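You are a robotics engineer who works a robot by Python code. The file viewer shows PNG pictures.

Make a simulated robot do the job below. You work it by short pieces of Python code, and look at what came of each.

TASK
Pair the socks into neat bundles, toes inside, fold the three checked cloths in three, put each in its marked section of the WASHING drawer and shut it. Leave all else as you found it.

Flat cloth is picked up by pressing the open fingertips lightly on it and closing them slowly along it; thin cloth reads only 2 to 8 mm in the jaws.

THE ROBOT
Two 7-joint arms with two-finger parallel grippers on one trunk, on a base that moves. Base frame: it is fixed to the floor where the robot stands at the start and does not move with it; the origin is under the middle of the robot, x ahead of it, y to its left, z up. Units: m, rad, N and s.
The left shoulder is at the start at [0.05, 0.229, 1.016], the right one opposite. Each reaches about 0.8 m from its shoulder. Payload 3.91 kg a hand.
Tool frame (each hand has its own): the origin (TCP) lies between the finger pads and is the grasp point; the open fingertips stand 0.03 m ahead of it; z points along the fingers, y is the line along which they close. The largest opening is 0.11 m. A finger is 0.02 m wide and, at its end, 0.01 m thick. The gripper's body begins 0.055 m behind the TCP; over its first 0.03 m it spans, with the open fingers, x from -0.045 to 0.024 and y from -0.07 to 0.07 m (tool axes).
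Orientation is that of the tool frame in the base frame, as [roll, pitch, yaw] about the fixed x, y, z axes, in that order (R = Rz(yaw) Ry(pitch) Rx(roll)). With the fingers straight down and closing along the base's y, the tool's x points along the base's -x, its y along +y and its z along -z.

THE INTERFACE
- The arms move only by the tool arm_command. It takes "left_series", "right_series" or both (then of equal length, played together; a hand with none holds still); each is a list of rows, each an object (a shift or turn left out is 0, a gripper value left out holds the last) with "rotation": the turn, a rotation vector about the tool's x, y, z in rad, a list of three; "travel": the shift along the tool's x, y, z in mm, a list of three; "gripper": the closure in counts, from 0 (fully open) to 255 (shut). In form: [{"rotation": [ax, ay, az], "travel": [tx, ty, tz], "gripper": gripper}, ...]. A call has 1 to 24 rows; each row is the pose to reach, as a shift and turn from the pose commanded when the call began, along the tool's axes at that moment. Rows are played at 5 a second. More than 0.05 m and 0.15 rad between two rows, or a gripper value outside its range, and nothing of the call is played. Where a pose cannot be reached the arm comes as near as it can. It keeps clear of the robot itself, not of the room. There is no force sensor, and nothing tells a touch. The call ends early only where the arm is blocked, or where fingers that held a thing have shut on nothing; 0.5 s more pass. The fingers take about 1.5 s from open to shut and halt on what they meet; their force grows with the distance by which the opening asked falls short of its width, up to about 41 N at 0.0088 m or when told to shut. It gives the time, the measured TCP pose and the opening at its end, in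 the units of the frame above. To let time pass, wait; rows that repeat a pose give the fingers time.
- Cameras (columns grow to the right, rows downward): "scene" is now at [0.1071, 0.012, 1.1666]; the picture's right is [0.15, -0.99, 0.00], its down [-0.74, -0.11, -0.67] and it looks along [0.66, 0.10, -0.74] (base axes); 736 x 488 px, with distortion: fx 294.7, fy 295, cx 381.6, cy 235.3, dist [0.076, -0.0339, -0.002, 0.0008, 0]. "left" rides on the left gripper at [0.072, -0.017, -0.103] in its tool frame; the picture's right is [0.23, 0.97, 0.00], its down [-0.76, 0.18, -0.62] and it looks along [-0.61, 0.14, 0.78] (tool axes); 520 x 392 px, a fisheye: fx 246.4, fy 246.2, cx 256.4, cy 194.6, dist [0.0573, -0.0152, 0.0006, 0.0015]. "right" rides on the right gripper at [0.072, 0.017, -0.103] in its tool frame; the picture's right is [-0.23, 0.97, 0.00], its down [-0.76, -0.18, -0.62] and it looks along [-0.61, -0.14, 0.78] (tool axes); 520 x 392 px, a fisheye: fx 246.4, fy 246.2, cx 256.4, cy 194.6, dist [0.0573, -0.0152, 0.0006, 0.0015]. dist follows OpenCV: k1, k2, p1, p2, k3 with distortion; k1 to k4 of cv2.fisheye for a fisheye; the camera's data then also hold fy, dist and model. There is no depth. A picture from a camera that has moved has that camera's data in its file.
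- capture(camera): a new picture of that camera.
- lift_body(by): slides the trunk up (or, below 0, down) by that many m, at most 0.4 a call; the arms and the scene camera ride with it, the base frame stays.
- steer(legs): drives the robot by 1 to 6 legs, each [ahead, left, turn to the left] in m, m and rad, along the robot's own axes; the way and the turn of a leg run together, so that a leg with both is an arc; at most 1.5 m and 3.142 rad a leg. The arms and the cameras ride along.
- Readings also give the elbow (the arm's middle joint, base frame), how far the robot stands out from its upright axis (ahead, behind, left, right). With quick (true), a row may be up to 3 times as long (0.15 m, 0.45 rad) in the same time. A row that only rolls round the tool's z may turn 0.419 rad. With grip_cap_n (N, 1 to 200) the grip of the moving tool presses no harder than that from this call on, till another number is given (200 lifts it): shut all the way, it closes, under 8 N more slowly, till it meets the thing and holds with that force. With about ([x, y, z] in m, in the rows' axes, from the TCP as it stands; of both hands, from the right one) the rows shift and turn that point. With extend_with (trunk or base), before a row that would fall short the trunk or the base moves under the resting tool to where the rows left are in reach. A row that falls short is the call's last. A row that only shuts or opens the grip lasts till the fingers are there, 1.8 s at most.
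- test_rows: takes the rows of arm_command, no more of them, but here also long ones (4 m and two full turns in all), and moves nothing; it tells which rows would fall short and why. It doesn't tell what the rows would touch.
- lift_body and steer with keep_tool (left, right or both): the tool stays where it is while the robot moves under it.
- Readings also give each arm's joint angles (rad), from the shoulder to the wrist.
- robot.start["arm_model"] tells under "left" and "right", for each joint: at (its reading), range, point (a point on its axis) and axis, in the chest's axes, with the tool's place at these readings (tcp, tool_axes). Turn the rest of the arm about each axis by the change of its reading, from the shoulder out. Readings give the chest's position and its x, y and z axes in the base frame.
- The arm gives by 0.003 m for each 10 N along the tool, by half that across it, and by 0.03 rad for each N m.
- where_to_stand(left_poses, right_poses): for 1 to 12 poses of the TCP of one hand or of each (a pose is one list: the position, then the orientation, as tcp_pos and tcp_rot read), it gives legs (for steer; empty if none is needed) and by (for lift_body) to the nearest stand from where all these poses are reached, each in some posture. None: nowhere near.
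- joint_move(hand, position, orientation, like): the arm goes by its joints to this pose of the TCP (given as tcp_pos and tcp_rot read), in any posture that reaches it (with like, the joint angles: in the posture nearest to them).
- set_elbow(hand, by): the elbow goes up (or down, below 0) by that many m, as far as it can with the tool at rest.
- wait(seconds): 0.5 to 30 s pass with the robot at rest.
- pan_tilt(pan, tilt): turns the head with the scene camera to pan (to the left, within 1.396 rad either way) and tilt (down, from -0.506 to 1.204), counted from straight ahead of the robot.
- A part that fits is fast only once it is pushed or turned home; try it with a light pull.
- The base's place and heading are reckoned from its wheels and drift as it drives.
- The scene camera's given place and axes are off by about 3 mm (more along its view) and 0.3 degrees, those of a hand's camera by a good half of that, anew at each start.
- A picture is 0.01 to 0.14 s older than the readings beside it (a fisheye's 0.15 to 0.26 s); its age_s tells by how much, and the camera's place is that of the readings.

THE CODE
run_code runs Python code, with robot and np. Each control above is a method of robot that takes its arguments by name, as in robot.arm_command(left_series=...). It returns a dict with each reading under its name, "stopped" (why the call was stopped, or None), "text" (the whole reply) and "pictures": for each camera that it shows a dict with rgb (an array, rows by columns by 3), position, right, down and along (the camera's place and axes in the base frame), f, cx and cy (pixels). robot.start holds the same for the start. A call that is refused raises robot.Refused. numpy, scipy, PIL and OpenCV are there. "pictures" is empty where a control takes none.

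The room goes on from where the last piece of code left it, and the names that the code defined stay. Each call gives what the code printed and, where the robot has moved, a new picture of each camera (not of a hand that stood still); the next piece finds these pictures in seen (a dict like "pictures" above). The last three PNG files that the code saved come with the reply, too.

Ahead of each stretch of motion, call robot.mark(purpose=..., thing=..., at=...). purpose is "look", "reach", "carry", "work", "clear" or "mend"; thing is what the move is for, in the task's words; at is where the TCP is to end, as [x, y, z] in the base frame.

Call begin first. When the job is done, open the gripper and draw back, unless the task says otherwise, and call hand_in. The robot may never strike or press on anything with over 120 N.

Request:
begin()

```text
The code runs in /workdir/runs/start0.
clock: 0.0
left_tcp_pos: [0.4769, 0.2752, 0.9285]
left_tcp_rot: [-3.14, -0.005, -3.137]
left_opening: 0.1099
left_joint angles: [1.897, 0.913, -1.693, 1.653, -1.356, 1.693, -2.395]
left_elbow: [0.245, 0.462, 1.0788]
right_tcp_pos: [0.4541, -0.1521, 0.8742]
right_tcp_rot: [3.138, -0.007, 3.138]
right_opening: 0.1099
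right_joint angles: [1.614, 0.684, -1.473, 1.778, -1.503, 1.686, -2.037]
right_elbow: [0.303, -0.4089, 1.0288]
trunk travel left (down, up): [-0.236, 0.267]
robot x, y, heading: [0.0015, 0.0004, 0.001]
stands out: [0.53, 0.3, 0.53, 0.47]
chest position: [-0.0001, -0.0001, 1.0157]
chest axes: [[1.0, 0.0, 0.0], [0.0, 1.0, 0.0], [0.0, 0.0, 1.0]]
head pan, tilt: [0.152, 0.84]
at 0 s; pictures: scene, right, left
```

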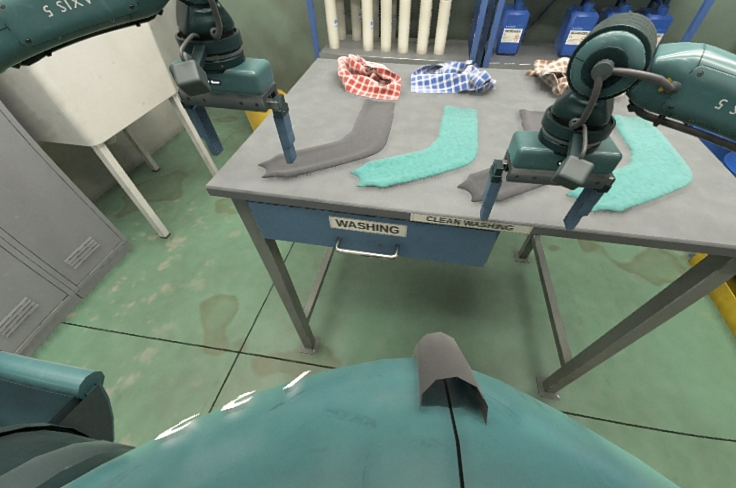

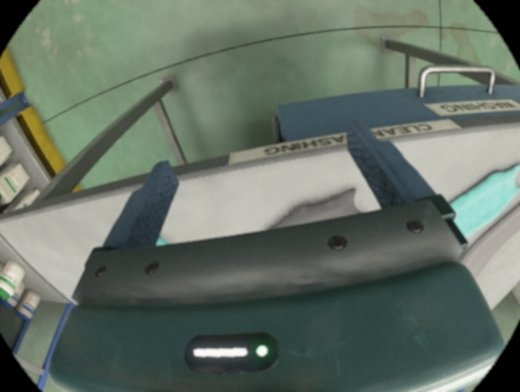

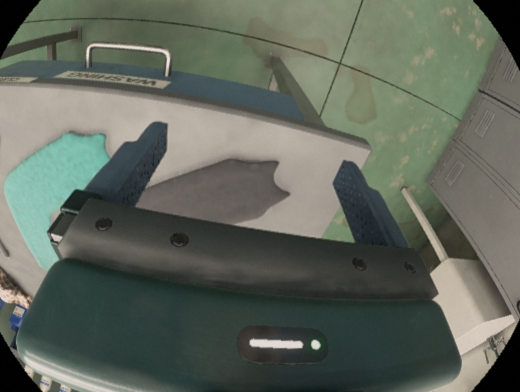

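```python
import cv2, json, os
from PIL import Image
print(robot.start.keys())
for k,v in robot.start.items():
    if k not in ('pictures','text'): print(k, v)
for k,p in robot.start['pictures'].items():
    print(k, {a:b for a,b in p.items() if a!='rgb'})
im=robot.start['pictures']['scene']['rgb']
Image.fromarray(im).crop((190,20,736,300)).resize((1638,840),Image.LANCZOS).save('a.png')
print(os.getcwd()); print([m for m in dir(robot) if not m.startswith('_')])
```

```text
dict_keys(['stopped', 'text', 'clock', 'left_tcp_pos', 'left_tcp_rot', 'left_opening', 'left_joint angles', 'left_elbow', 'right_tcp_pos', 'right_tcp_rot', 'right_opening', 'right_joint angles', 'right_elbow', 'trunk travel left (down, up)', 'robot x, y, heading', 'stands out', 'chest position', 'chest axes', 'head pan, tilt', 'pictures', 'arm_model'])
stopped None
clock 0.0
left_tcp_pos [0.4769, 0.2752, 0.9285]
left_tcp_rot [-3.14, -0.005, -3.137]
left_opening 0.1099
left_joint angles [1.897, 0.913, -1.693, 1.653, -1.356, 1.693, -2.395]
left_elbow [0.245, 0.462, 1.0788]
right_tcp_pos [0.4541, -0.1521, 0.8742]
right_tcp_rot [3.138, -0.007, 3.138]
right_opening 0.1099
right_joint angles [1.614, 0.684, -1.473, 1.778, -1.503, 1.686, -2.037]
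right_elbow [0.303, -0.4089, 1.0288]
trunk travel left (down, up) [-0.236, 0.267]
robot x, y, heading [0.0015, 0.0004, 0.001]
stands out [0.53, 0.3, 0.53, 0.47]
chest position [-0.0001, -0.0001, 1.0157]
chest axes [[1.0, 0.0, 0.0], [0.0, 1.0, 0.0], [0.0, 0.0, 1.0]]
head pan, tilt [0.152, 0.84]
arm_model {'left': {'at': [1.8963, 0.91211, -1.69367, 1.65318, -1.35612, 1.69245, -2.39442], 'range': [[-1.15192, 2.96706], [-0.40143, 2.56563], [-2.56563, 2.56563], [0.03491, 2.51327], [-2.86234, 2.86234], [-2.00713, 2.00713], [-3.00197, 3.00197]], 'point': [[0.05, 0.1646, 0.0], [0.05, 0.229, 0.0], [0.1039, 0.3025, 0.0182], [0.2454, 0.462, 0.0634], [0.3286, 0.4124, 0.0789], [0.478, 0.2756, 0.103], [0.4777, 0.2755, 0.048]], 'axis': [[0.0, -1.0, 0.0], [-0.3199, 0.0, 0.9475], [-0.5799, -0.7908, -0.1958], [0.2256, 0.075, -0.9713], [-0.7324, 0.6705, -0.1183], [0.6757, 0.7372, -0.0055], [0.0059, 0.002, 1.0]], 'slides': [False, False, False, False, False, False, False], 'tcp': [0.4769, 0.2752, -0.087], 'tool_axes': [[-1.0, -0.0053, 0.006], [-0.0053, 1.0, -0.002], [-0.0059, -0.002, -1.0]]}, 'right': {'at': [1.61478, 0.68365, -1.47393, 1.77797, -1.50273, 1.68581, -2.0375], 'range': [[-1.15192, 2.96706], [-0.40143, 2.56563], [-2.56563, 2.56563], [0.03491, 2.51327], [-2.86234, 2.86234], [-2.00713, 2.00713], [-3.00197, 3.00197]], 'point': [[0.05, -0.1646, 0.0], [0.05, -0.229, 0.0], [0.122, -0.2877, 0.0032], [0.3026, -0.4094, 0.013], [0.3636, -0.3336, 0.0252], [0.4557, -0.153, 0.0486], [0.4552, -0.1528, -0.0064]], 'axis': [[0.0, -1.0, 0.0], [0.0439, 0.0, -0.999], [0.7745, -0.6316, 0.0341], [-0.1048, -0.075, 0.9917], [0.4512, 0.8851, 0.1146], [-0.8914, 0.4532, 0.0087], [-0.0078, 0.0039, -1.0]], 'slides': [False, False, False, False, False, False, False], 'tcp': [0.4542, -0.1523, -0.1414], 'tool_axes':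 [[-1.0, 0.0037, 0.0078], [0.0037, 1.0, 0.0039], [-0.0078, 0.0039, -1.0]]}}
scene {'position': array([0.1071, 0.012 , 1.1666]), 'right': array([ 0.152 , -0.9884,  0.    ]), 'down': array([-0.7353, -0.1131, -0.6682]), 'along': array([ 0.6605,  0.1016, -0.7439]), 'f': 294.7, 'cx': 381.6, 'cy': 235.3, 'fy': 295.0, 'dist': array([ 0.076 , -0.0339, -0.002 ,  0.0008,  0.    ]), 'model': 'radial', 'age_s': 0.031}
right {'position': array([ 0.3825, -0.1358,  0.9779]), 'right': array([0.2298, 0.9732, 0.0021]), 'down': array([ 0.767 , -0.1824,  0.6151]), 'along': array([ 0.599 , -0.1398, -0.7884]), 'f': 246.4, 'cx': 256.4, 'cy': 194.6, 'fy': 246.2, 'dist': array([ 0.0573, -0.0152,  0.0006,  0.0015]), 'model': 'fisheye', 'age_s': 0.206}
left {'position': array([0.4053, 0.2584, 1.0316]), 'right': array([-2.334e-01,  9.724e-01,  4.000e-04]), 'down': array([0.7653, 0.1834, 0.6169]), 'along': array([ 0.5999,  0.1444, -0.787 ]), 'f': 246.4, 'cx': 256.4, 'cy': 194.6, 'fy': 246.2, 'dist': array([ 0.0573, -0.0152,  0.0006,  0.0015]), 'model': 'fisheye', 'age_s': 0.208}
/workdir/runs/start0
['Refused', 'start']
at 0 s; pictures: a.png
```

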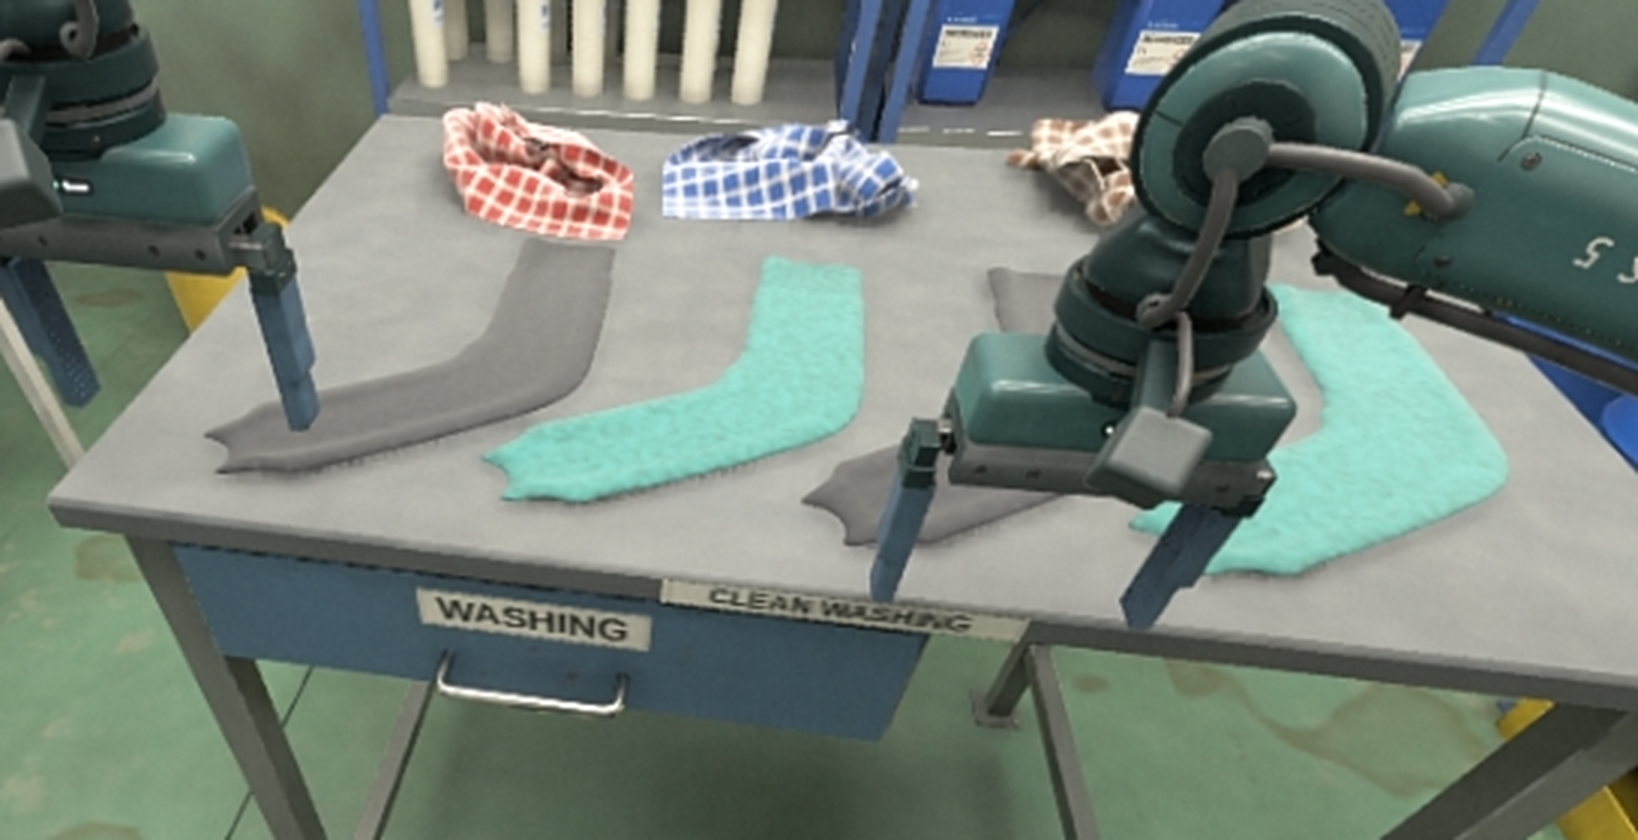

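```python
from scipy.spatial.transform import Rotation as Rot
def cam_R(p): return np.stack([p['right'],p['down'],p['along']],1)
def camK(p): return np.array([[p['f'],0,p['cx']],[0,p.get('fy',p['f']),p['cy']],[0,0,1.]])
def ray(p,uv):
    uv=np.array(uv,float).reshape(-1,1,2)
    if p['model']=='fisheye':
        n=cv2.fisheye.undistortPoints(uv,camK(p),np.array(p['dist'][:4],float))
    else:
        n=cv2.undistortPointsIter(uv,camK(p),np.array(p['dist'],float),None,None,(3,100,1e-9))
    n=n.reshape(-1,2); d=np.c_[n,np.ones(len(n))]@cam_R(p).T
    return d/np.linalg.norm(d,axis=1,keepdims=True)
def proj(p,P):
    P=np.array(P,float).reshape(-1,3); c=(P-p['position'])@cam_R(p)
    if p['model']=='fisheye':
        r=np.hypot(c[:,0],c[:,1])+1e-12; th=np.arctan2(r,c[:,2]); k=p['dist']
        td=th*(1+k[0]*th**2+k[1]*th**4+k[2]*th**6+k[3]*th**8)
        x=c[:,0]/r*td; y=c[:,1]/r*td; bad=th>1.5
    else:
        z=np.maximum(c[:,2],1e-6); a=c[:,0]/z; b=c[:,1]/z; r2=a*a+b*b; k1,k2,p1,p2,k3=p['dist']
        bad=(c[:,2]<=0)|(r2>2.6); r2=np.minimum(r2,10)
        f=1+k1*r2+k2*r2**2+k3*r2**3
        x=a*f+2*p1*a*b+p2*(r2+2*a*a); y=b*f+p1*(r2+2*b*b)+2*p2*a*b
    uv=np.c_[p['f']*x+p['cx'],p.get('fy',p['f'])*y+p['cy']]; uv[bad]=-1000
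    return uv
def onz(p,uv,z):
    d=ray(p,uv); t=(z-p['position'][2])/d[:,2]; return p['position']+d*t[:,None]
def tri(*obs):
    A=np.zeros((3,3)); b=np.zeros(3); L=[]
    for p,uv in obs:
        d=ray(p,uv)[0]; M=np.eye(3)-np.outer(d,d); A+=M; b+=M@p['position']; L.append((M,p['position']))
    X=np.linalg.solve(A,b); return X.round(4),[round(float(np.linalg.norm(M@(X-o))),4) for M,o in L]
def zoom(p,box,s=4,name='z.png',grid=20):
    im=p['rgb']; x0,y0,x1,y1=box
    o=cv2.resize(im[y0:y1,x0:x1],None,fx=s,fy=s,interpolation=cv2.INTER_CUBIC).copy()
    if grid:
        for x in range((x0//grid+1)*grid,x1,grid):
            X=int((x-x0+.5)*s); cv2.line(o,(X,0),(X,8),(255,255,0),1); cv2.putText(o,str(x),(X-12,20),0,0.4,(255,255,0),1)
        for y in range((y0//grid+1)*grid,y1,grid):
            Y=int((y-y0+.5)*s); cv2.line(o,(0,Y),(8,Y),(255,255,0),1); cv2.putText(o,str(y),(10,Y+4),0,0.4,(255,255,0),1)
    if name: Image.fromarray(o).save(name)
    return o
S0=robot.start['pictures']
zoom(S0['scene'],(190,130,550,280),4,'a.png')
zoom(S0['left'],(40,20,400,240),4,'b.png')
zoom(S0['right'],(200,40,520,240),4,'c.png')
```

```text
at 0 s; pictures: a.png, b.png, c.png
```

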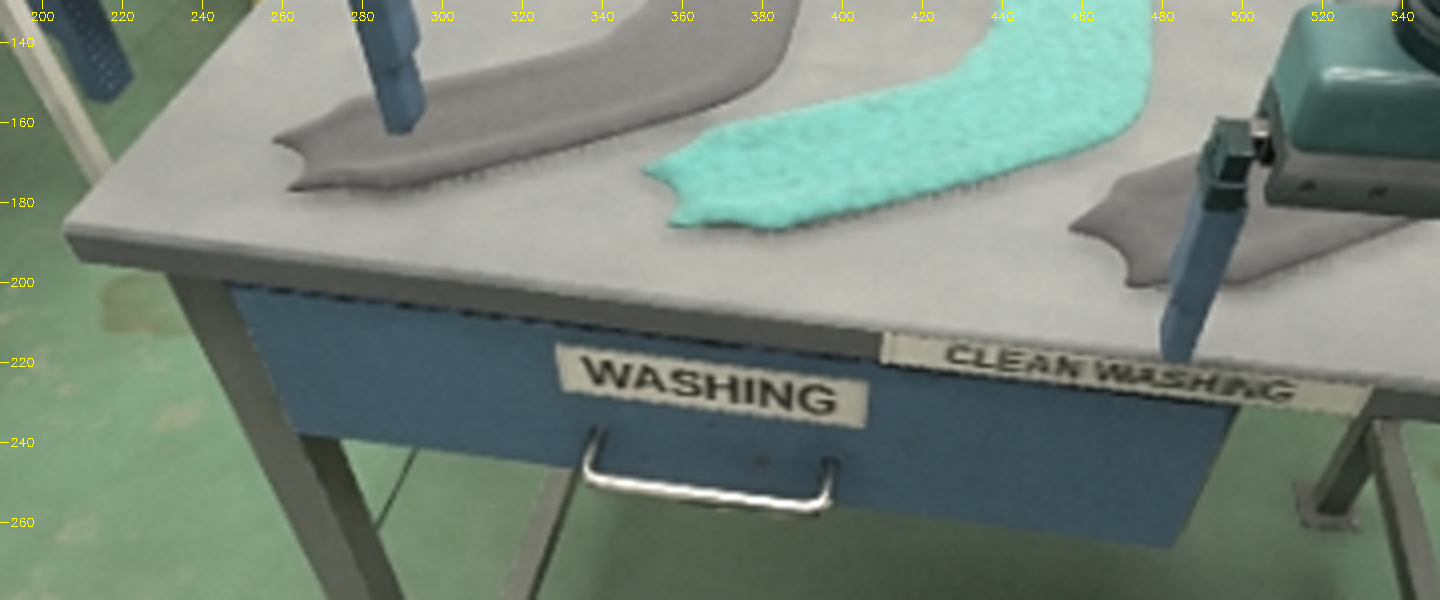

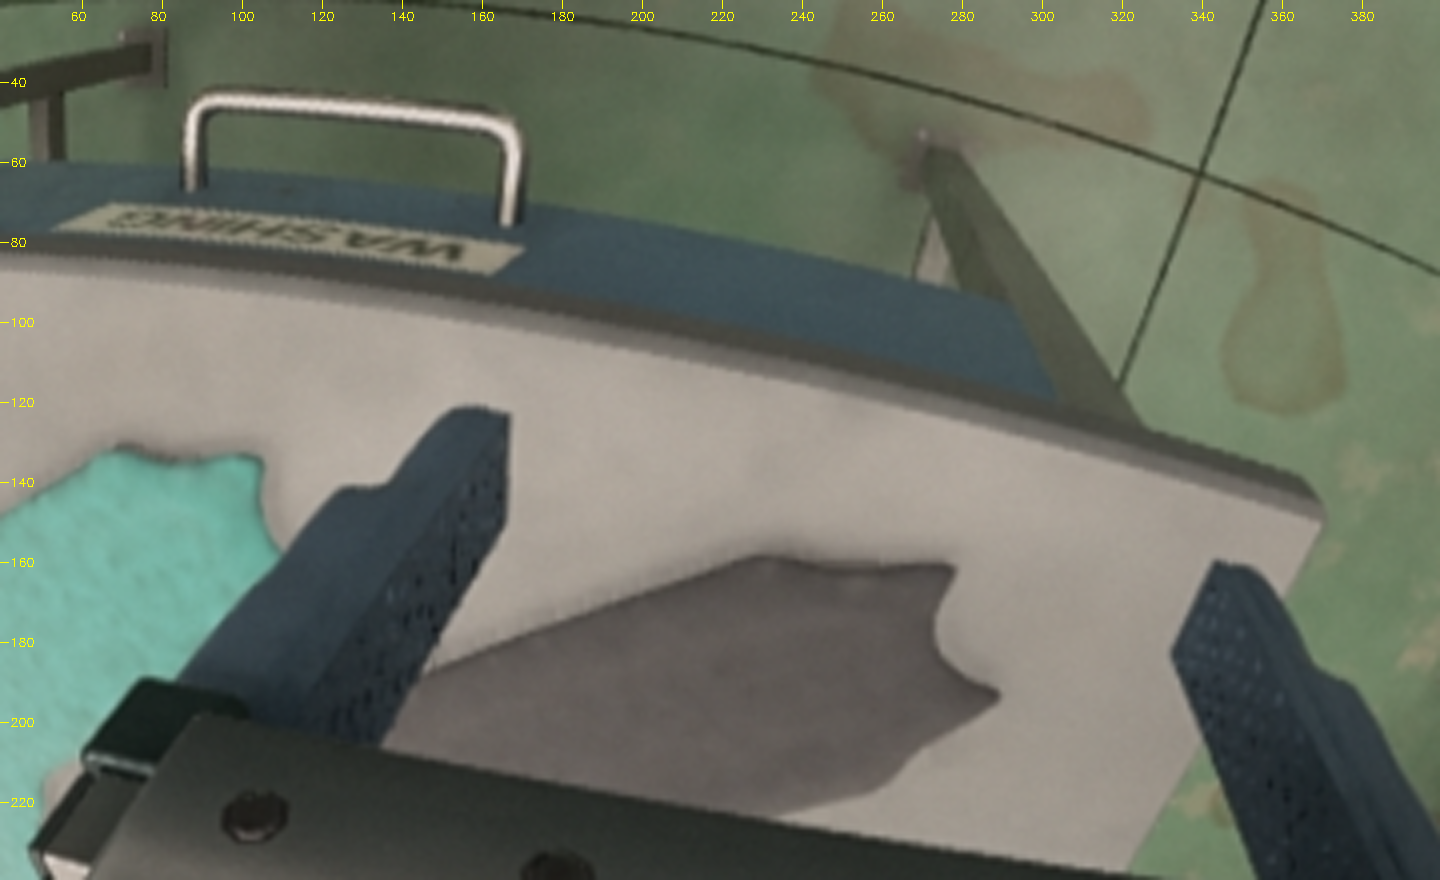

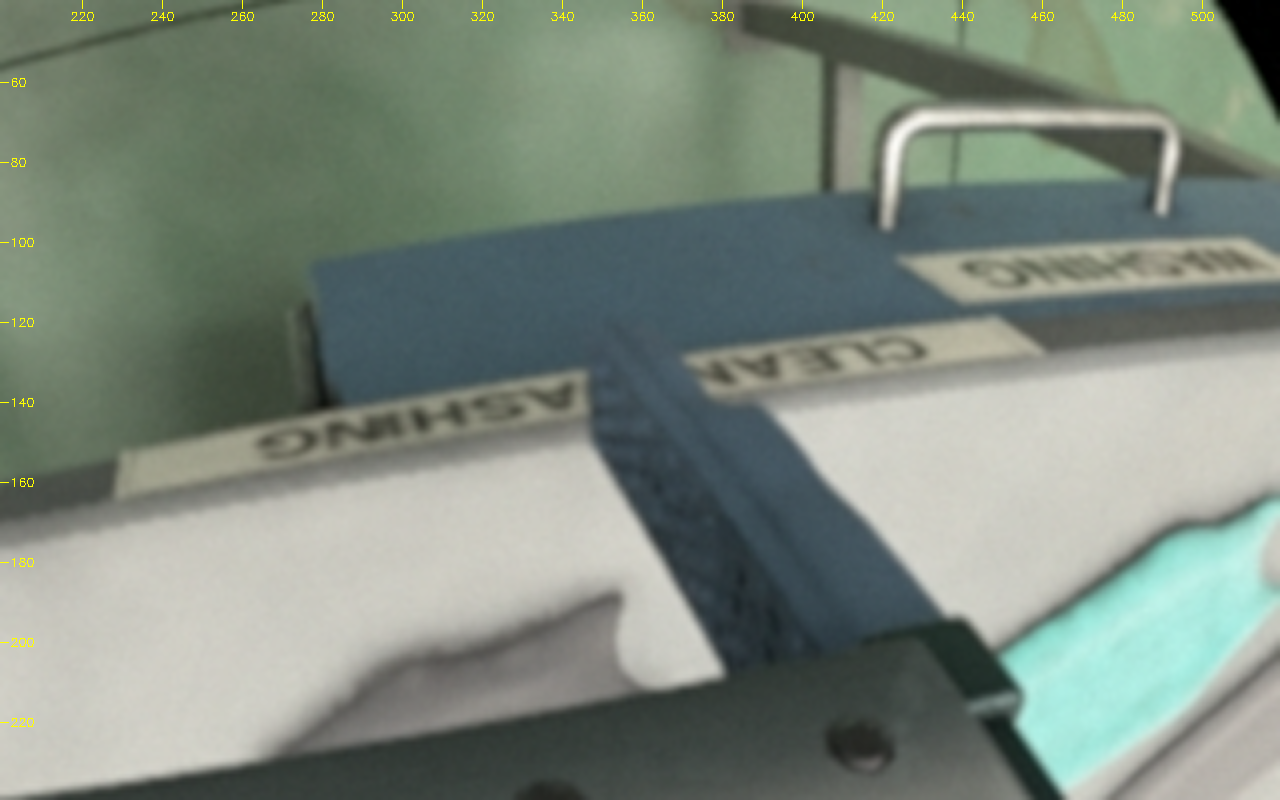

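```python
s,l,r=S0['scene'],S0['left'],S0['right']
print('corner',tri((s,(206.5,185.5)),(l,(370,150))))
print('toe g1',tri((s,(261,177)),(l,(278.5,161))))
print('toe g2',tri((s,(257.5,164)),(l,(289.5,193))))
print('toe t1',tri((s,(356.5,185.5)),(l,(104.5,134))))
print('toe g3',tri((s,(471.5,200.5)),(r,(354.5,188))))
print('handle L base',tri((s,(339,237)),(l,(166,75)),(r,(489.5,92))))
print('handle R base',tri((s,(397.3,244.5)),(l,(87,66)),(r,(421,96))))
print('handle L c',tri((s,(337,249)),(l,(165,51)),(r,(490,70))))
print('handle R c',tri((s,(395,255.5)),(l,(90,45.5)),(r,(425,71))))
print('label BR',tri((s,(405.5,236)),(l,(68,70)),(r,(423.5,103.5))))
print('label TR',tri((s,(406.5,224.5)),(l,(52,77)),(r,(439,115))))
print('label BL',tri((s,(330,227)),(l,(170.5,81)),(r,(510,98.5))))
print('drawer BR',tri((s,(482.5,266)),(r,(277,105))))
print('drawer BL',tri((s,(264,238)),(l,(291,95))))
print('clean TR',tri((s,(532.5,225.5)),(r,(227.5,164))))
print('clean TL',tri((s,(410.5,212.5)),(r,(461,127))))
```

```text
corner (array([0.4838, 0.3927, 0.8216]), [0.0024, 0.0024])
toe g1 (array([0.5208, 0.3064, 0.8225]), [0.0025, 0.0025])
toe g2 (array([0.5555, 0.3283, 0.8244]), [0.0031, 0.0031])
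toe t1 (array([0.529 , 0.1252, 0.8187]), [0.0021, 0.0021])
toe g3 (array([ 0.5132, -0.0831,  0.8236]), [0.0014, 0.0014])
handle L base (array([0.4831, 0.1587, 0.7206]), [0.0024, 0.0015, 0.0015])
handle R base (array([0.482 , 0.0398, 0.7197]), [0.0023, 0.0014, 0.0013])
handle L c (array([0.4526, 0.1544, 0.7204]), [0.0019, 0.0012, 0.0015])
handle R c (array([0.4529, 0.043 , 0.7197]), [0.0043, 0.0029, 0.0027])
label BR (array([0.4819, 0.0258, 0.7461]), [0.0034, 0.0019, 0.0023])
label TR (array([0.4827, 0.0251, 0.7772]), [0.0026, 0.0013, 0.0022])
label BL (array([0.4829, 0.1734, 0.7475]), [0.0024, 0.0014, 0.0016])
drawer BR (array([ 0.4738, -0.1309,  0.6966]), [0.0014, 0.0014])
drawer BL (array([0.4842, 0.3259, 0.6889]), [0.0015, 0.0015])
clean TR (array([ 0.4689, -0.1761,  0.8222]), [0.0016, 0.0016])
clean TL (array([0.4743, 0.0186, 0.8185]), [0.0007, 0.0007])
at 0 s; pictures: none, as the robot has not moved
```

```python
ZT=0.82
def ortho(p,xr=(0.4,1.25),yr=(-0.8,0.5),z=None,res=0.001,name='o.png',grid=0.05,pts=None):
    z=ZT if z is None else z
    xs=np.arange(xr[1],xr[0],-res); ys=np.arange(yr[1],yr[0],-res)
    X,Y=np.meshgrid(xs,ys,indexing='ij')
    uv=proj(p,np.c_[X.ravel(),Y.ravel(),np.full(X.size,z)]).astype(np.float32).reshape(X.shape+(2,))
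    o=cv2.remap(p['rgb'],uv[...,0],uv[...,1],cv2.INTER_CUBIC).copy()
    if grid:
        g=o.copy()
        for x in np.arange(np.ceil(xr[0]/grid)*grid,xr[1],grid):
            i=int(round((xr[1]-x)/res)); cv2.line(g,(0,i),(g.shape[1],i),(255,255,0),1); cv2.putText(o,'%.2f'%x,(2,i-2),0,0.4,(255,0,0),1);cv2.putText(g,'%.2f'%x,(2,i-2),0,0.4,(255,0,0),1)
        for y in np.arange(np.ceil(yr[0]/grid)*grid,yr[1],grid):
            j=int(round((yr[1]-y)/res)); cv2.line(g,(j,0),(j,g.shape[0]),(255,255,0),1); cv2.putText(o,'%.2f'%y,(j+1,12),0,0.4,(255,0,0),1);cv2.putText(g,'%.2f'%y,(j+1,12),0,0.4,(255,0,0),1)
        o=cv2.addWeighted(o,0.72,g,0.28,0)
    if pts is not None:
        for q in pts:
            cv2.circle(o,(int(round((yr[1]-q[1])/res)),int(round((xr[1]-q[0])/res))),4,(255,0,255),1)
    if name: Image.fromarray(o).save(name)
    return o
ortho(s,name='a.png');
zoom(s,(320,40,620,120),5,'b.png');
```

```text
at 0 s; pictures: a.png, b.png
```

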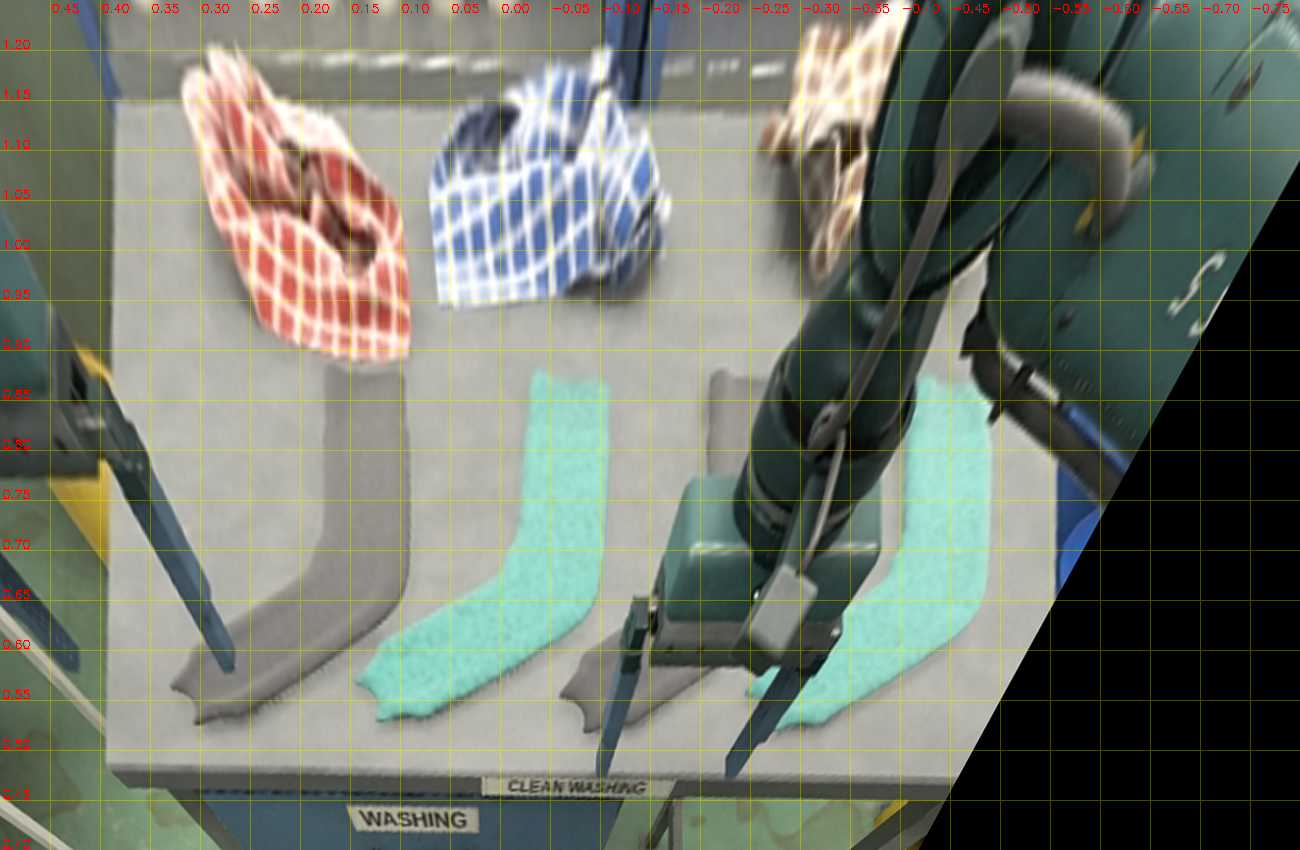

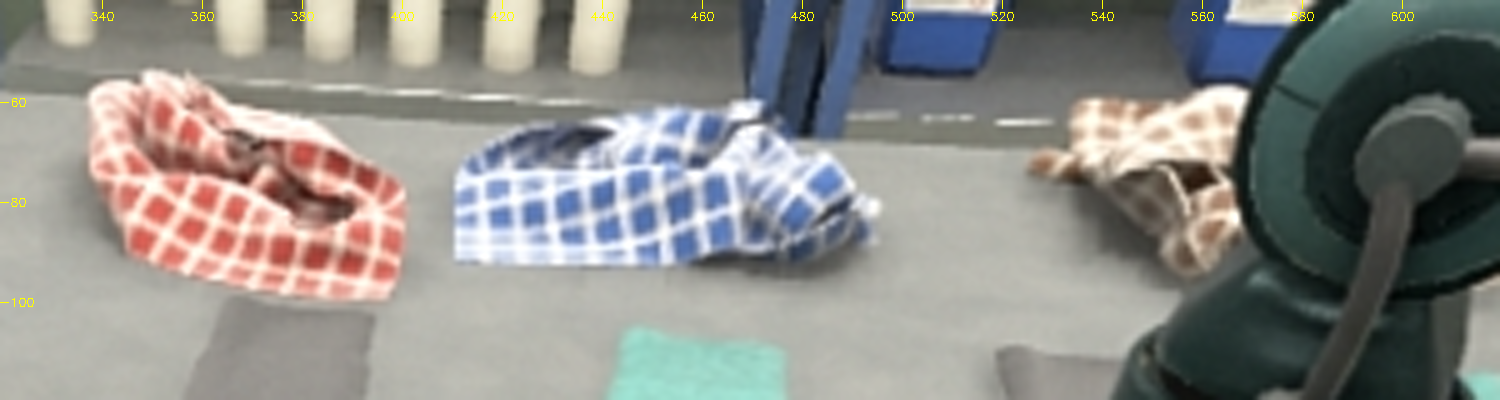

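```python
import time
from scipy.spatial.transform import Slerp
from scipy.optimize import least_squares
ST=dict(robot.start)           # last readings
CMD={}; GR={'left':0,'right':0}
def rpy2R(e): return Rot.from_euler('xyz',e).as_matrix()
def R2rpy(R): return Rot.from_matrix(R).as_euler('xyz')
def meas(h): return np.array(ST[h+'_tcp_pos'],float), rpy2R(ST[h+'_tcp_rot'])
def sync(hs=('left','right')):
    for h in hs: CMD[h]=meas(h)
sync()
def upd(res,show=True):
    for k,v in res.items():
        if k not in('pictures',): ST[k]=v
    if show: status()
    return res
def status():
    print('t',ST['clock'],'stopped',ST['stopped'],'base',ST['robot x, y, heading'],'chest z',ST['chest position'][2])
    for h in('left','right'):
        print(' ',h,ST[h+'_tcp_pos'],ST[h+'_tcp_rot'],'open',ST[h+'_opening'],'err mm',((meas(h)[0]-CMD[h][0])*1000).round(1),'elbow',ST[h+'_elbow'],'q',np.round(ST[h+'_joint angles'],2))
R0=np.array([[-1.,0,0],[0,1,0],[0,0,-1]])
def Rz(a): return Rot.from_rotvec([0,0,a]).as_matrix()
def ori(yaw=0,tilt=0,side=0):
    # yaw (deg) about z from the start orientation; tilt (deg): fingers lean ahead (away from the camera), about the closing line; side: about the tool's x
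    return Rz(np.radians(yaw))@Rot.from_rotvec([0,-np.radians(tilt),0]).as_matrix()@Rot.from_rotvec([np.radians(side),0,0]).as_matrix()@R0
AM=robot.start['arm_model']
def fk_chest(h,q):
    m=AM[h]; R=np.eye(3); t=np.zeros(3); pts=[]
    for i in range(7):
        p=np.array(m['point'][i]); a=np.array(m['axis'][i]); a=a/np.linalg.norm(a)
        pts.append(R@p+t)
        Ri=Rot.from_rotvec(a*(q[i]-m['at'][i])).as_matrix()
        t=t+R@(p-Ri@p); R=R@Ri
    return R@np.array(m['tcp'])+t, R@np.array(m['tool_axes']).T, np.array(pts)
def chest(base=None,z=None):
    if base is None: c=np.array(ST['chest position'],float); Rc=np.array(ST['chest axes']).T
    else: c=np.array([base[0],base[1],ST['chest position'][2]]); Rc=Rz(base[2])
    if z is not None: c[2]=z
    return c,Rc
def ik(h,p,R,q0=None,base=None,z=None):
    c,Rc=chest(base,z); pc=Rc.T@(np.array(p)-c); Rl=Rc.T@R
    rg=np.array(AM[h]['range']); q0=np.array(ST[h+'_joint angles'] if q0 is None else q0,float); q0=np.clip(q0,rg[:,0]+.03,rg[:,1]-.03)
    def f(q):
        a,b,_=fk_chest(h,q); return np.r_[(a-pc),0.2*Rot.from_matrix(b.T@Rl).as_rotvec(),0.002*(q-q0)]
    o=least_squares(f,q0,bounds=(rg[:,0]+.02,rg[:,1]-.02),max_nfev=60)
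    return o.x, float(np.linalg.norm(o.fun[:6]))
def wristdist(h,p,R,base=None,z=None):
    c,Rc=chest(base,z); sh=c+Rc@np.array([0.05,0.229 if h=='left' else -0.229,0]); return float(np.linalg.norm(np.array(p)-0.19*R[:,2]-sh))
for h in('left','right'):
    a,b,pts=fk_chest(h,ST[h+'_joint angles']); print(a+chest()[0], R2rpy(b), np.linalg.norm(pts[3]-pts[1]),np.linalg.norm(pts[5]-pts[3]))
    q=np.array(ST[h+'_joint angles']); 
    for e in (0.04,0.3,0.5,0.8,2.5):
        q[3]=e; pts=fk_chest(h,q)[2]; print(e,np.linalg.norm(pts[5]-pts[1]).round(3),end='; ')
    print()
print(robot.where_to_stand(right_poses=[[0.85,0.135,0.85]+list(R2rpy(ori(0,0)))]).get('text'))
```

```text
[0.47681599 0.27543377 0.92920498] [-3.13917055 -0.00519876 -3.13601159] 0.3106279447026138 0.3006923342253797
0.04 0.611; 0.3 0.609; 0.5 0.601; 0.8 0.577; 2.5 0.23; 
[ 0.45411894 -0.1524759   0.87427767] [ 3.13727008 -0.0078482   3.13709352] 0.3106765537694903 0.3007456231831906
0.04 0.611; 0.3 0.609; 0.5 0.601; 0.8 0.578; 2.5 0.231; 
legs: [[0.225, 0.15, 0.0], [0.0, 0.0, 0.524]]
by: 0.0
at 0 s; pictures: scene
```

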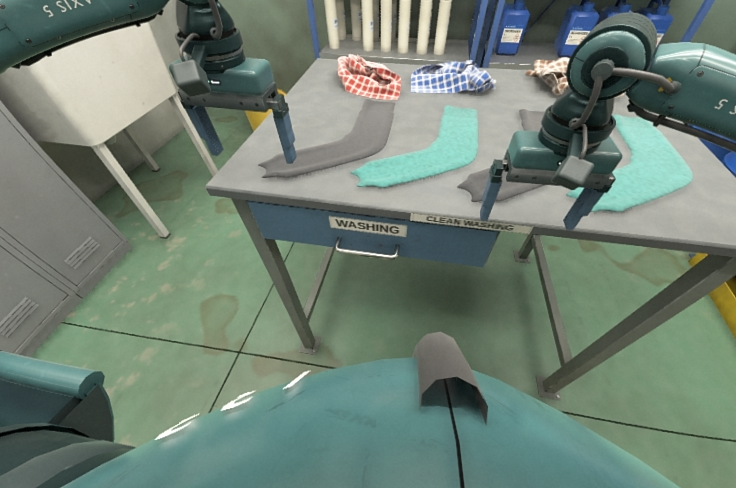

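```python
from scipy.interpolate import PchipInterpolator
def g_of(w): return int(round(np.clip(255*(1-w/0.11),0,255)))
def plan(left=None,right=None,v=0.04,w=0.13,n=None,smooth=True):
    W={h:x for h,x in(('left',left),('right',right)) if x is not None}
    K=len(next(iter(W.values()))); full={}
    for h,x in W.items():
        assert len(x)==K
        P=[CMD[h][0]];Rs=[CMD[h][1]];G=[GR[h]]
        for wp in x:
            wp=tuple(wp)+(None,)*(3-len(wp))
            P.append(P[-1] if wp[0] is None else np.array(wp[0],float)); Rs.append(Rs[-1] if wp[1] is None else wp[1]); G.append(G[-1] if wp[2] is None else wp[2])
        full[h]=(np.array(P),Rot.from_matrix(np.array(Rs)),np.array(G,float))
    vs=v if hasattr(v,'__len__') else [v]*K
    N=[]
    for k in range(K):
        m=1
        for h,(P,Rs,G) in full.items():
            m=max(m,np.ceil(np.linalg.norm(P[k+1]-P[k])/vs[k]-1e-6),np.ceil((Rs[k].inv()*Rs[k+1]).magnitude()/w-1e-6))
        if n is not None and n[k]: m=max(m,n[k])
        N.append(int(m))
    for it in range(30):
        T=np.r_[0,np.cumsum(N)]; tt=np.arange(1,T[-1]+1); out={}; bad=None
        for h,(P,Rs,G) in full.items():
            pp=PchipInterpolator(T,P)(tt) if smooth and K>1 else np.stack([np.interp(tt,T,P[:,i]) for i in range(3)],1)
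            rr=Slerp(T,Rs)(tt).as_matrix(); gg=np.interp(tt,T,G)
            st=np.linalg.norm(np.diff(np.vstack([P[0],pp]),axis=0),axis=1)
            if st.max()>0.0485: bad=int(np.searchsorted(T,tt[st.argmax()])-1)
            out[h]=[(pp[i],rr[i],int(round(gg[i]))) for i in range(len(tt))]
        if bad is None: break
        N[bad]+=1
    return out
def rows_of(seq,p0,Rm):
    return [{'rotation':[float(a) for a in Rot.from_matrix(Rm.T@R).as_rotvec()],'travel':[float(a) for a in Rm.T@(p-p0)*1000],'gripper':int(g)} for p,R,g in seq]
PICS={}
def play(out,show=True,**kw):
    n=len(next(iter(out.values()))); i=0; res=None
    nc=int(np.ceil(n/24)); size=int(np.ceil(n/nc))
    while i<n:
        args={h+'_series':rows_of(s[i:i+size],*CMD[h]) for h,s in out.items()}
        res=robot.arm_command(**args,**kw); upd(res,False)
        for h,s in out.items():
            e=s[i:i+size][-1]; CMD[h]=(e[0].copy(),e[1].copy()); GR[h]=e[2]
        if res['stopped']:
            print('STOPPED',res['stopped']); print(res['text'][:1500]); 
            if show: status()
            sync(out.keys()); return res
        i+=size
    if show: status()
    return res
def go(left=None,right=None,v=0.04,w=0.13,n=None,smooth=True,show=True,**kw):
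    return play(plan(left,right,v,w,n,smooth),show,**kw)
def test(left=None,right=None):
    args={}
    for h,x in(('left',left),('right',right)):
        if x is None: continue
        p,R=CMD[h]; seq=[]
        for wp in x:
            wp=tuple(wp)+(None,)*(3-len(wp)); p=p if wp[0] is None else np.array(wp[0],float); R=R if wp[1] is None else wp[1]; seq.append((p,R,GR[h]))
        args[h+'_series']=rows_of(seq,*CMD[h])
    t=robot.test_rows(**args); print(t['text']); return t
def cap(c='scene'):
    p=robot.capture(camera=c)['pictures'][c]; PICS[c]=p; return p
def mark(purpose,thing,at): robot.mark(purpose=purpose,thing=thing,at=[float(a) for a in at])
mark('look','socks and checked cloths',meas('right')[0]+[0,0,0.17])
upd(robot.lift_body(by=0.17),False); sync()
upd(robot.pan_tilt(pan=-0.08,tilt=0.84)); print(ST['text'])
```

```text
t 4.0 stopped None base [0.0015, 0.0004, 0.001] chest z 1.1848
  left [0.4772, 0.2754, 1.0983] [-3.14, -0.005, -3.137] open 0.1099 err mm [0.1 0.1 0.8] elbow [0.2453, 0.462, 1.2489] q [ 1.9   0.91 -1.7   1.65 -1.35  1.69 -2.4 ]
  right [0.4538, -0.1521, 1.0439] [3.138, -0.007, 3.138] open 0.1099 err mm [-0.3  0.   0.6] elbow [0.3031, -0.4091, 1.1987] q [ 1.62  0.68 -1.48  1.78 -1.5   1.68 -2.04]
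clock: 4.0
left_tcp_pos: [0.4772, 0.2754, 1.0983]
left_tcp_rot: [-3.14, -0.005, -3.137]
left_opening: 0.1099
left_joint angles: [1.904, 0.911, -1.702, 1.651, -1.353, 1.689, -2.396]
left_elbow: [0.2453, 0.462, 1.2489]
right_tcp_pos: [0.4538, -0.1521, 1.0439]
right_tcp_rot: [3.138, -0.007, 3.138]
right_opening: 0.1099
right_joint angles: [1.618, 0.684, -1.477, 1.778, -1.499, 1.684, -2.037]
right_elbow: [0.3031, -0.4091, 1.1987]
trunk travel left (down, up): [-0.406, 0.097]
robot x, y, heading: [0.0015, 0.0004, 0.001]
stands out: [0.53, 0.3, 0.53, 0.47]
chest position: [0.0001, 0.0, 1.1848]
chest axes: [[1.0, 0.0, 0.0], [0.0, 1.0, 0.0], [0.0, 0.0, 1.0]]
head pan, tilt: [-0.08, 0.84]
at 4 s; pictures: scene, right, left
```

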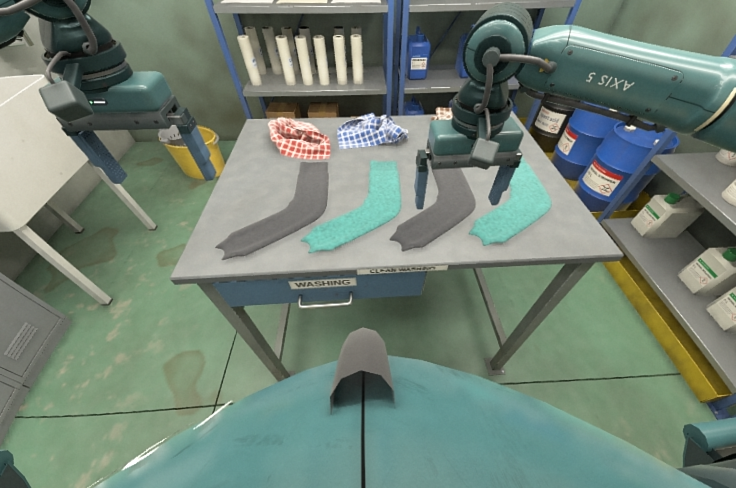

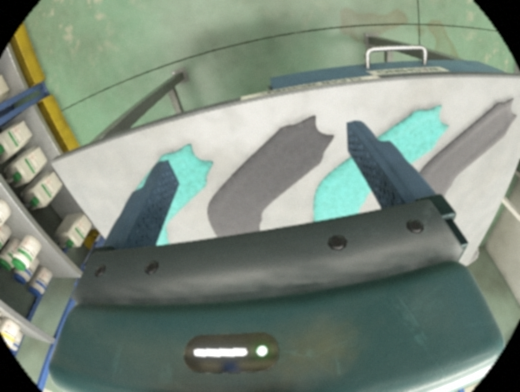

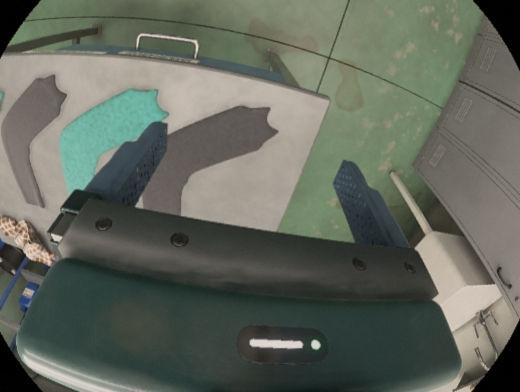

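```python
S1=dict(seen); s1=S1['scene']
ortho(s1,yr=(-0.65,0.5),name='a.png');
print(onz(s1,[(171,278),(622,256),(247,119),(497,371),(283,380)],ZT).round(3))
print('feet',onz(s1,[(497,371),(283,380)],0).round(3), onz(s,[(309,348),(548,388),(522,258)],0).round(3))
zoom(s1,(160,100,640,320),3,'b.png');
print(s1['position'],s1['along'])
```

```text
[[ 0.487  0.392  0.82 ]
 [ 0.468 -0.551  0.82 ]
 [ 1.153  0.384  0.82 ]
 [ 0.256 -0.208  0.82 ]
 [ 0.27   0.14   0.82 ]]
feet [[ 0.492 -0.528  0.   ]
 [ 0.528  0.373  0.   ]] [[ 0.512  0.363  0.   ]
 [ 0.511 -0.524  0.   ]
 [ 1.099 -0.532  0.   ]]
[ 0.1078 -0.0063  1.3358] [ 0.6661 -0.0534 -0.744 ]
at 4 s; pictures: a.png, b.png
```

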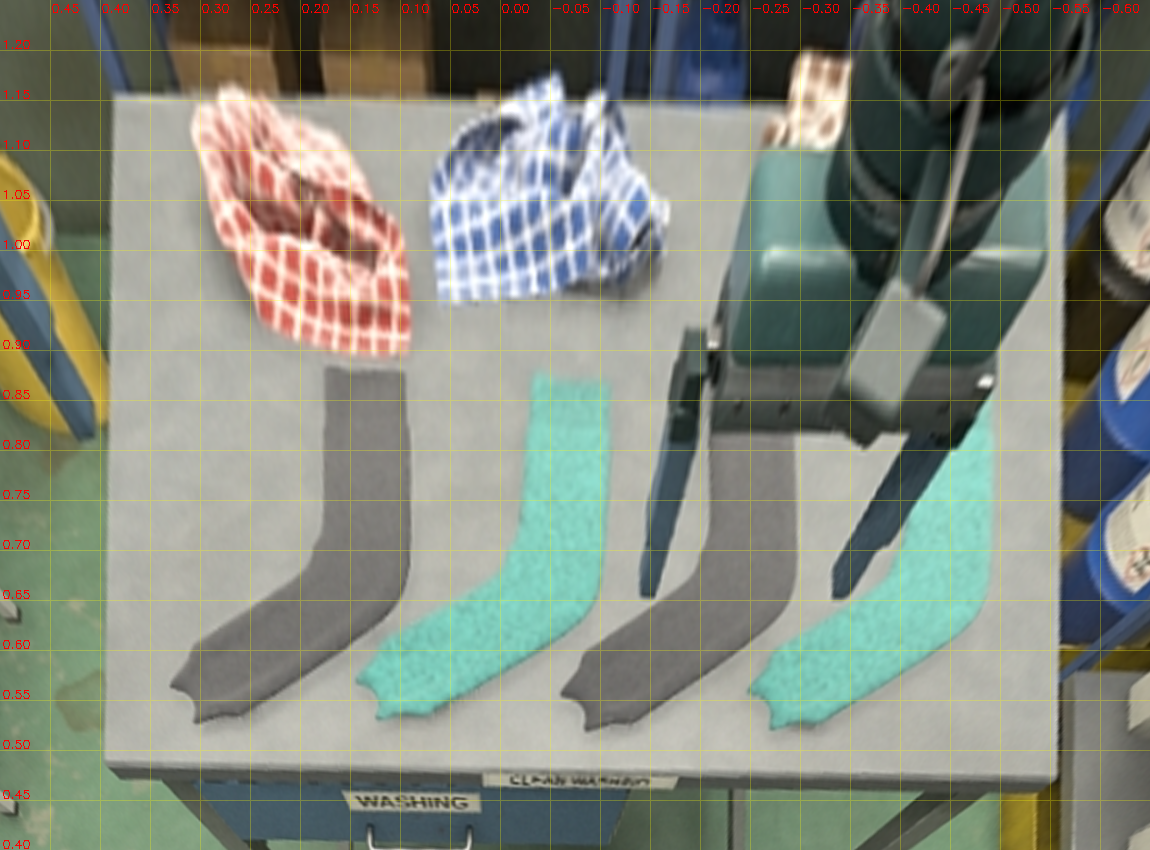

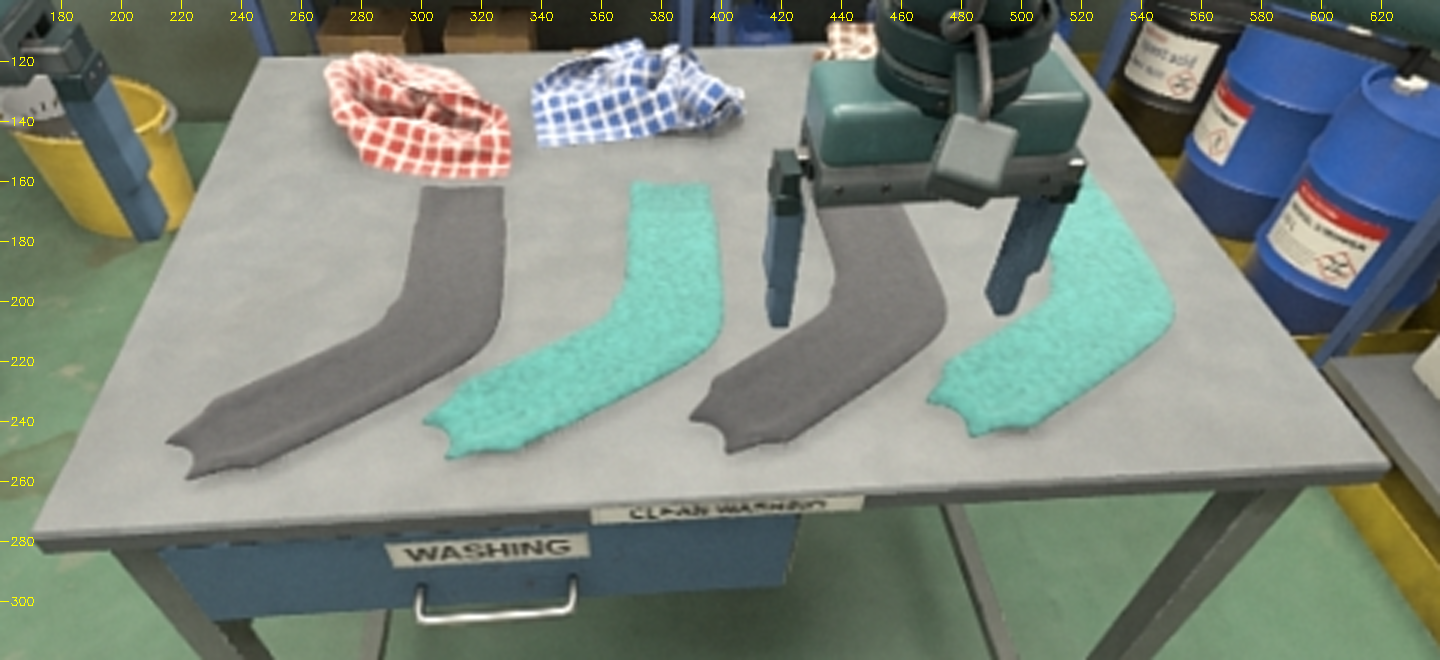

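```python
Lw=[((0.42,0.27,1.02),ori(33),g_of(0.04))]; Rw=[((0.56,-0.08,1.04),ori(-95),g_of(0.04))]
test(Lw,Rw)
mark('reach','grey sock',Rw[0][0])
go(Lw,Rw)
```

```text
every row is in reach
t 7.1 stopped None base [0.0015, 0.0004, 0.001] chest z 1.1848
  left [0.4193, 0.27, 1.0207] [3.141, 0.007, -2.569] open 0.0399 err mm [-0.7  0.   0.7] elbow [0.2139, 0.4899, 1.2202] q [ 1.8   1.06 -1.77  1.97 -1.47  1.53 -1.68]
  right [0.5598, -0.0804, 1.0411] [3.14, 0.0, 1.482] open 0.0399 err mm [-0.2 -0.4  1.1] elbow [0.3531, -0.297, 1.203] q [ 1.63  0.28 -1.51  1.16 -1.56  1.66 -0.61]
at 7 s; pictures: scene, right, left
```

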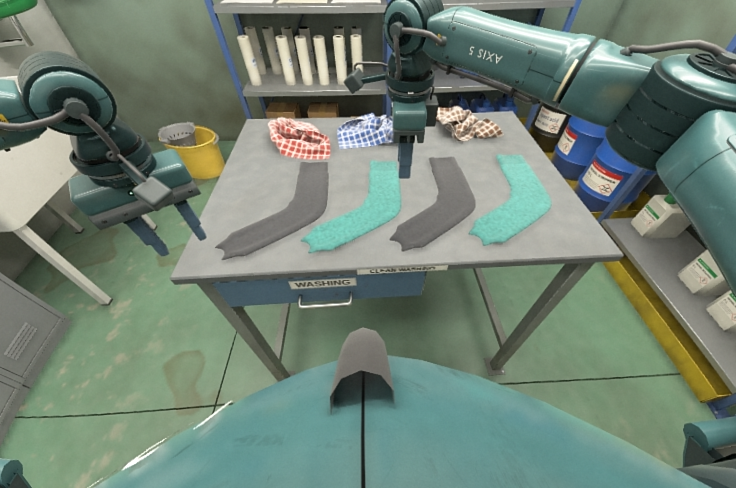

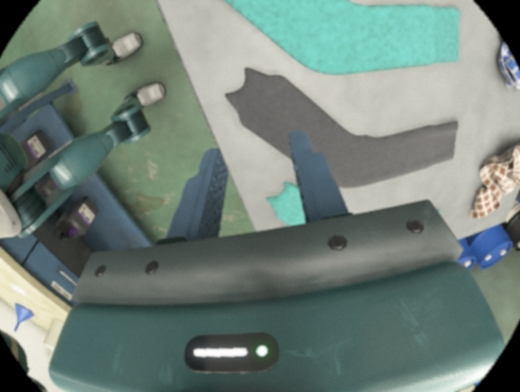

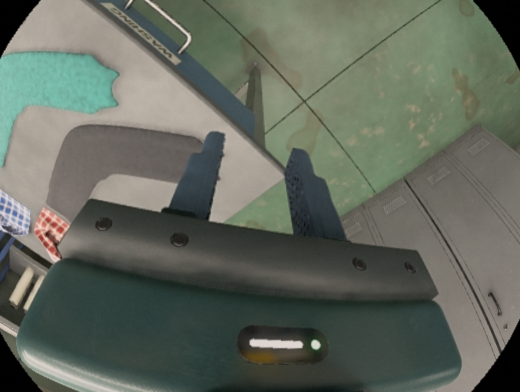

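```python
S2=dict(seen); r2=S2['right']
zoom(r2,(0,0,260,300),4,'a.png')
print(onz(r2,[(143,40),(165,92),(112,50),(135,98)],0.02).round(3))
ortho(S2['scene'],yr=(-0.65,0.5),name='b.png');
ortho(r2,xr=(0.45,1.2),yr=(-0.6,0.1),name='c.png');
```

```text
[[ 0.101  0.124  0.02 ]
 [ 0.089 -0.141  0.02 ]
 [-0.062  0.157  0.02 ]
 [-0.069 -0.105  0.02 ]]
at 7 s; pictures: a.png, b.png, c.png
```

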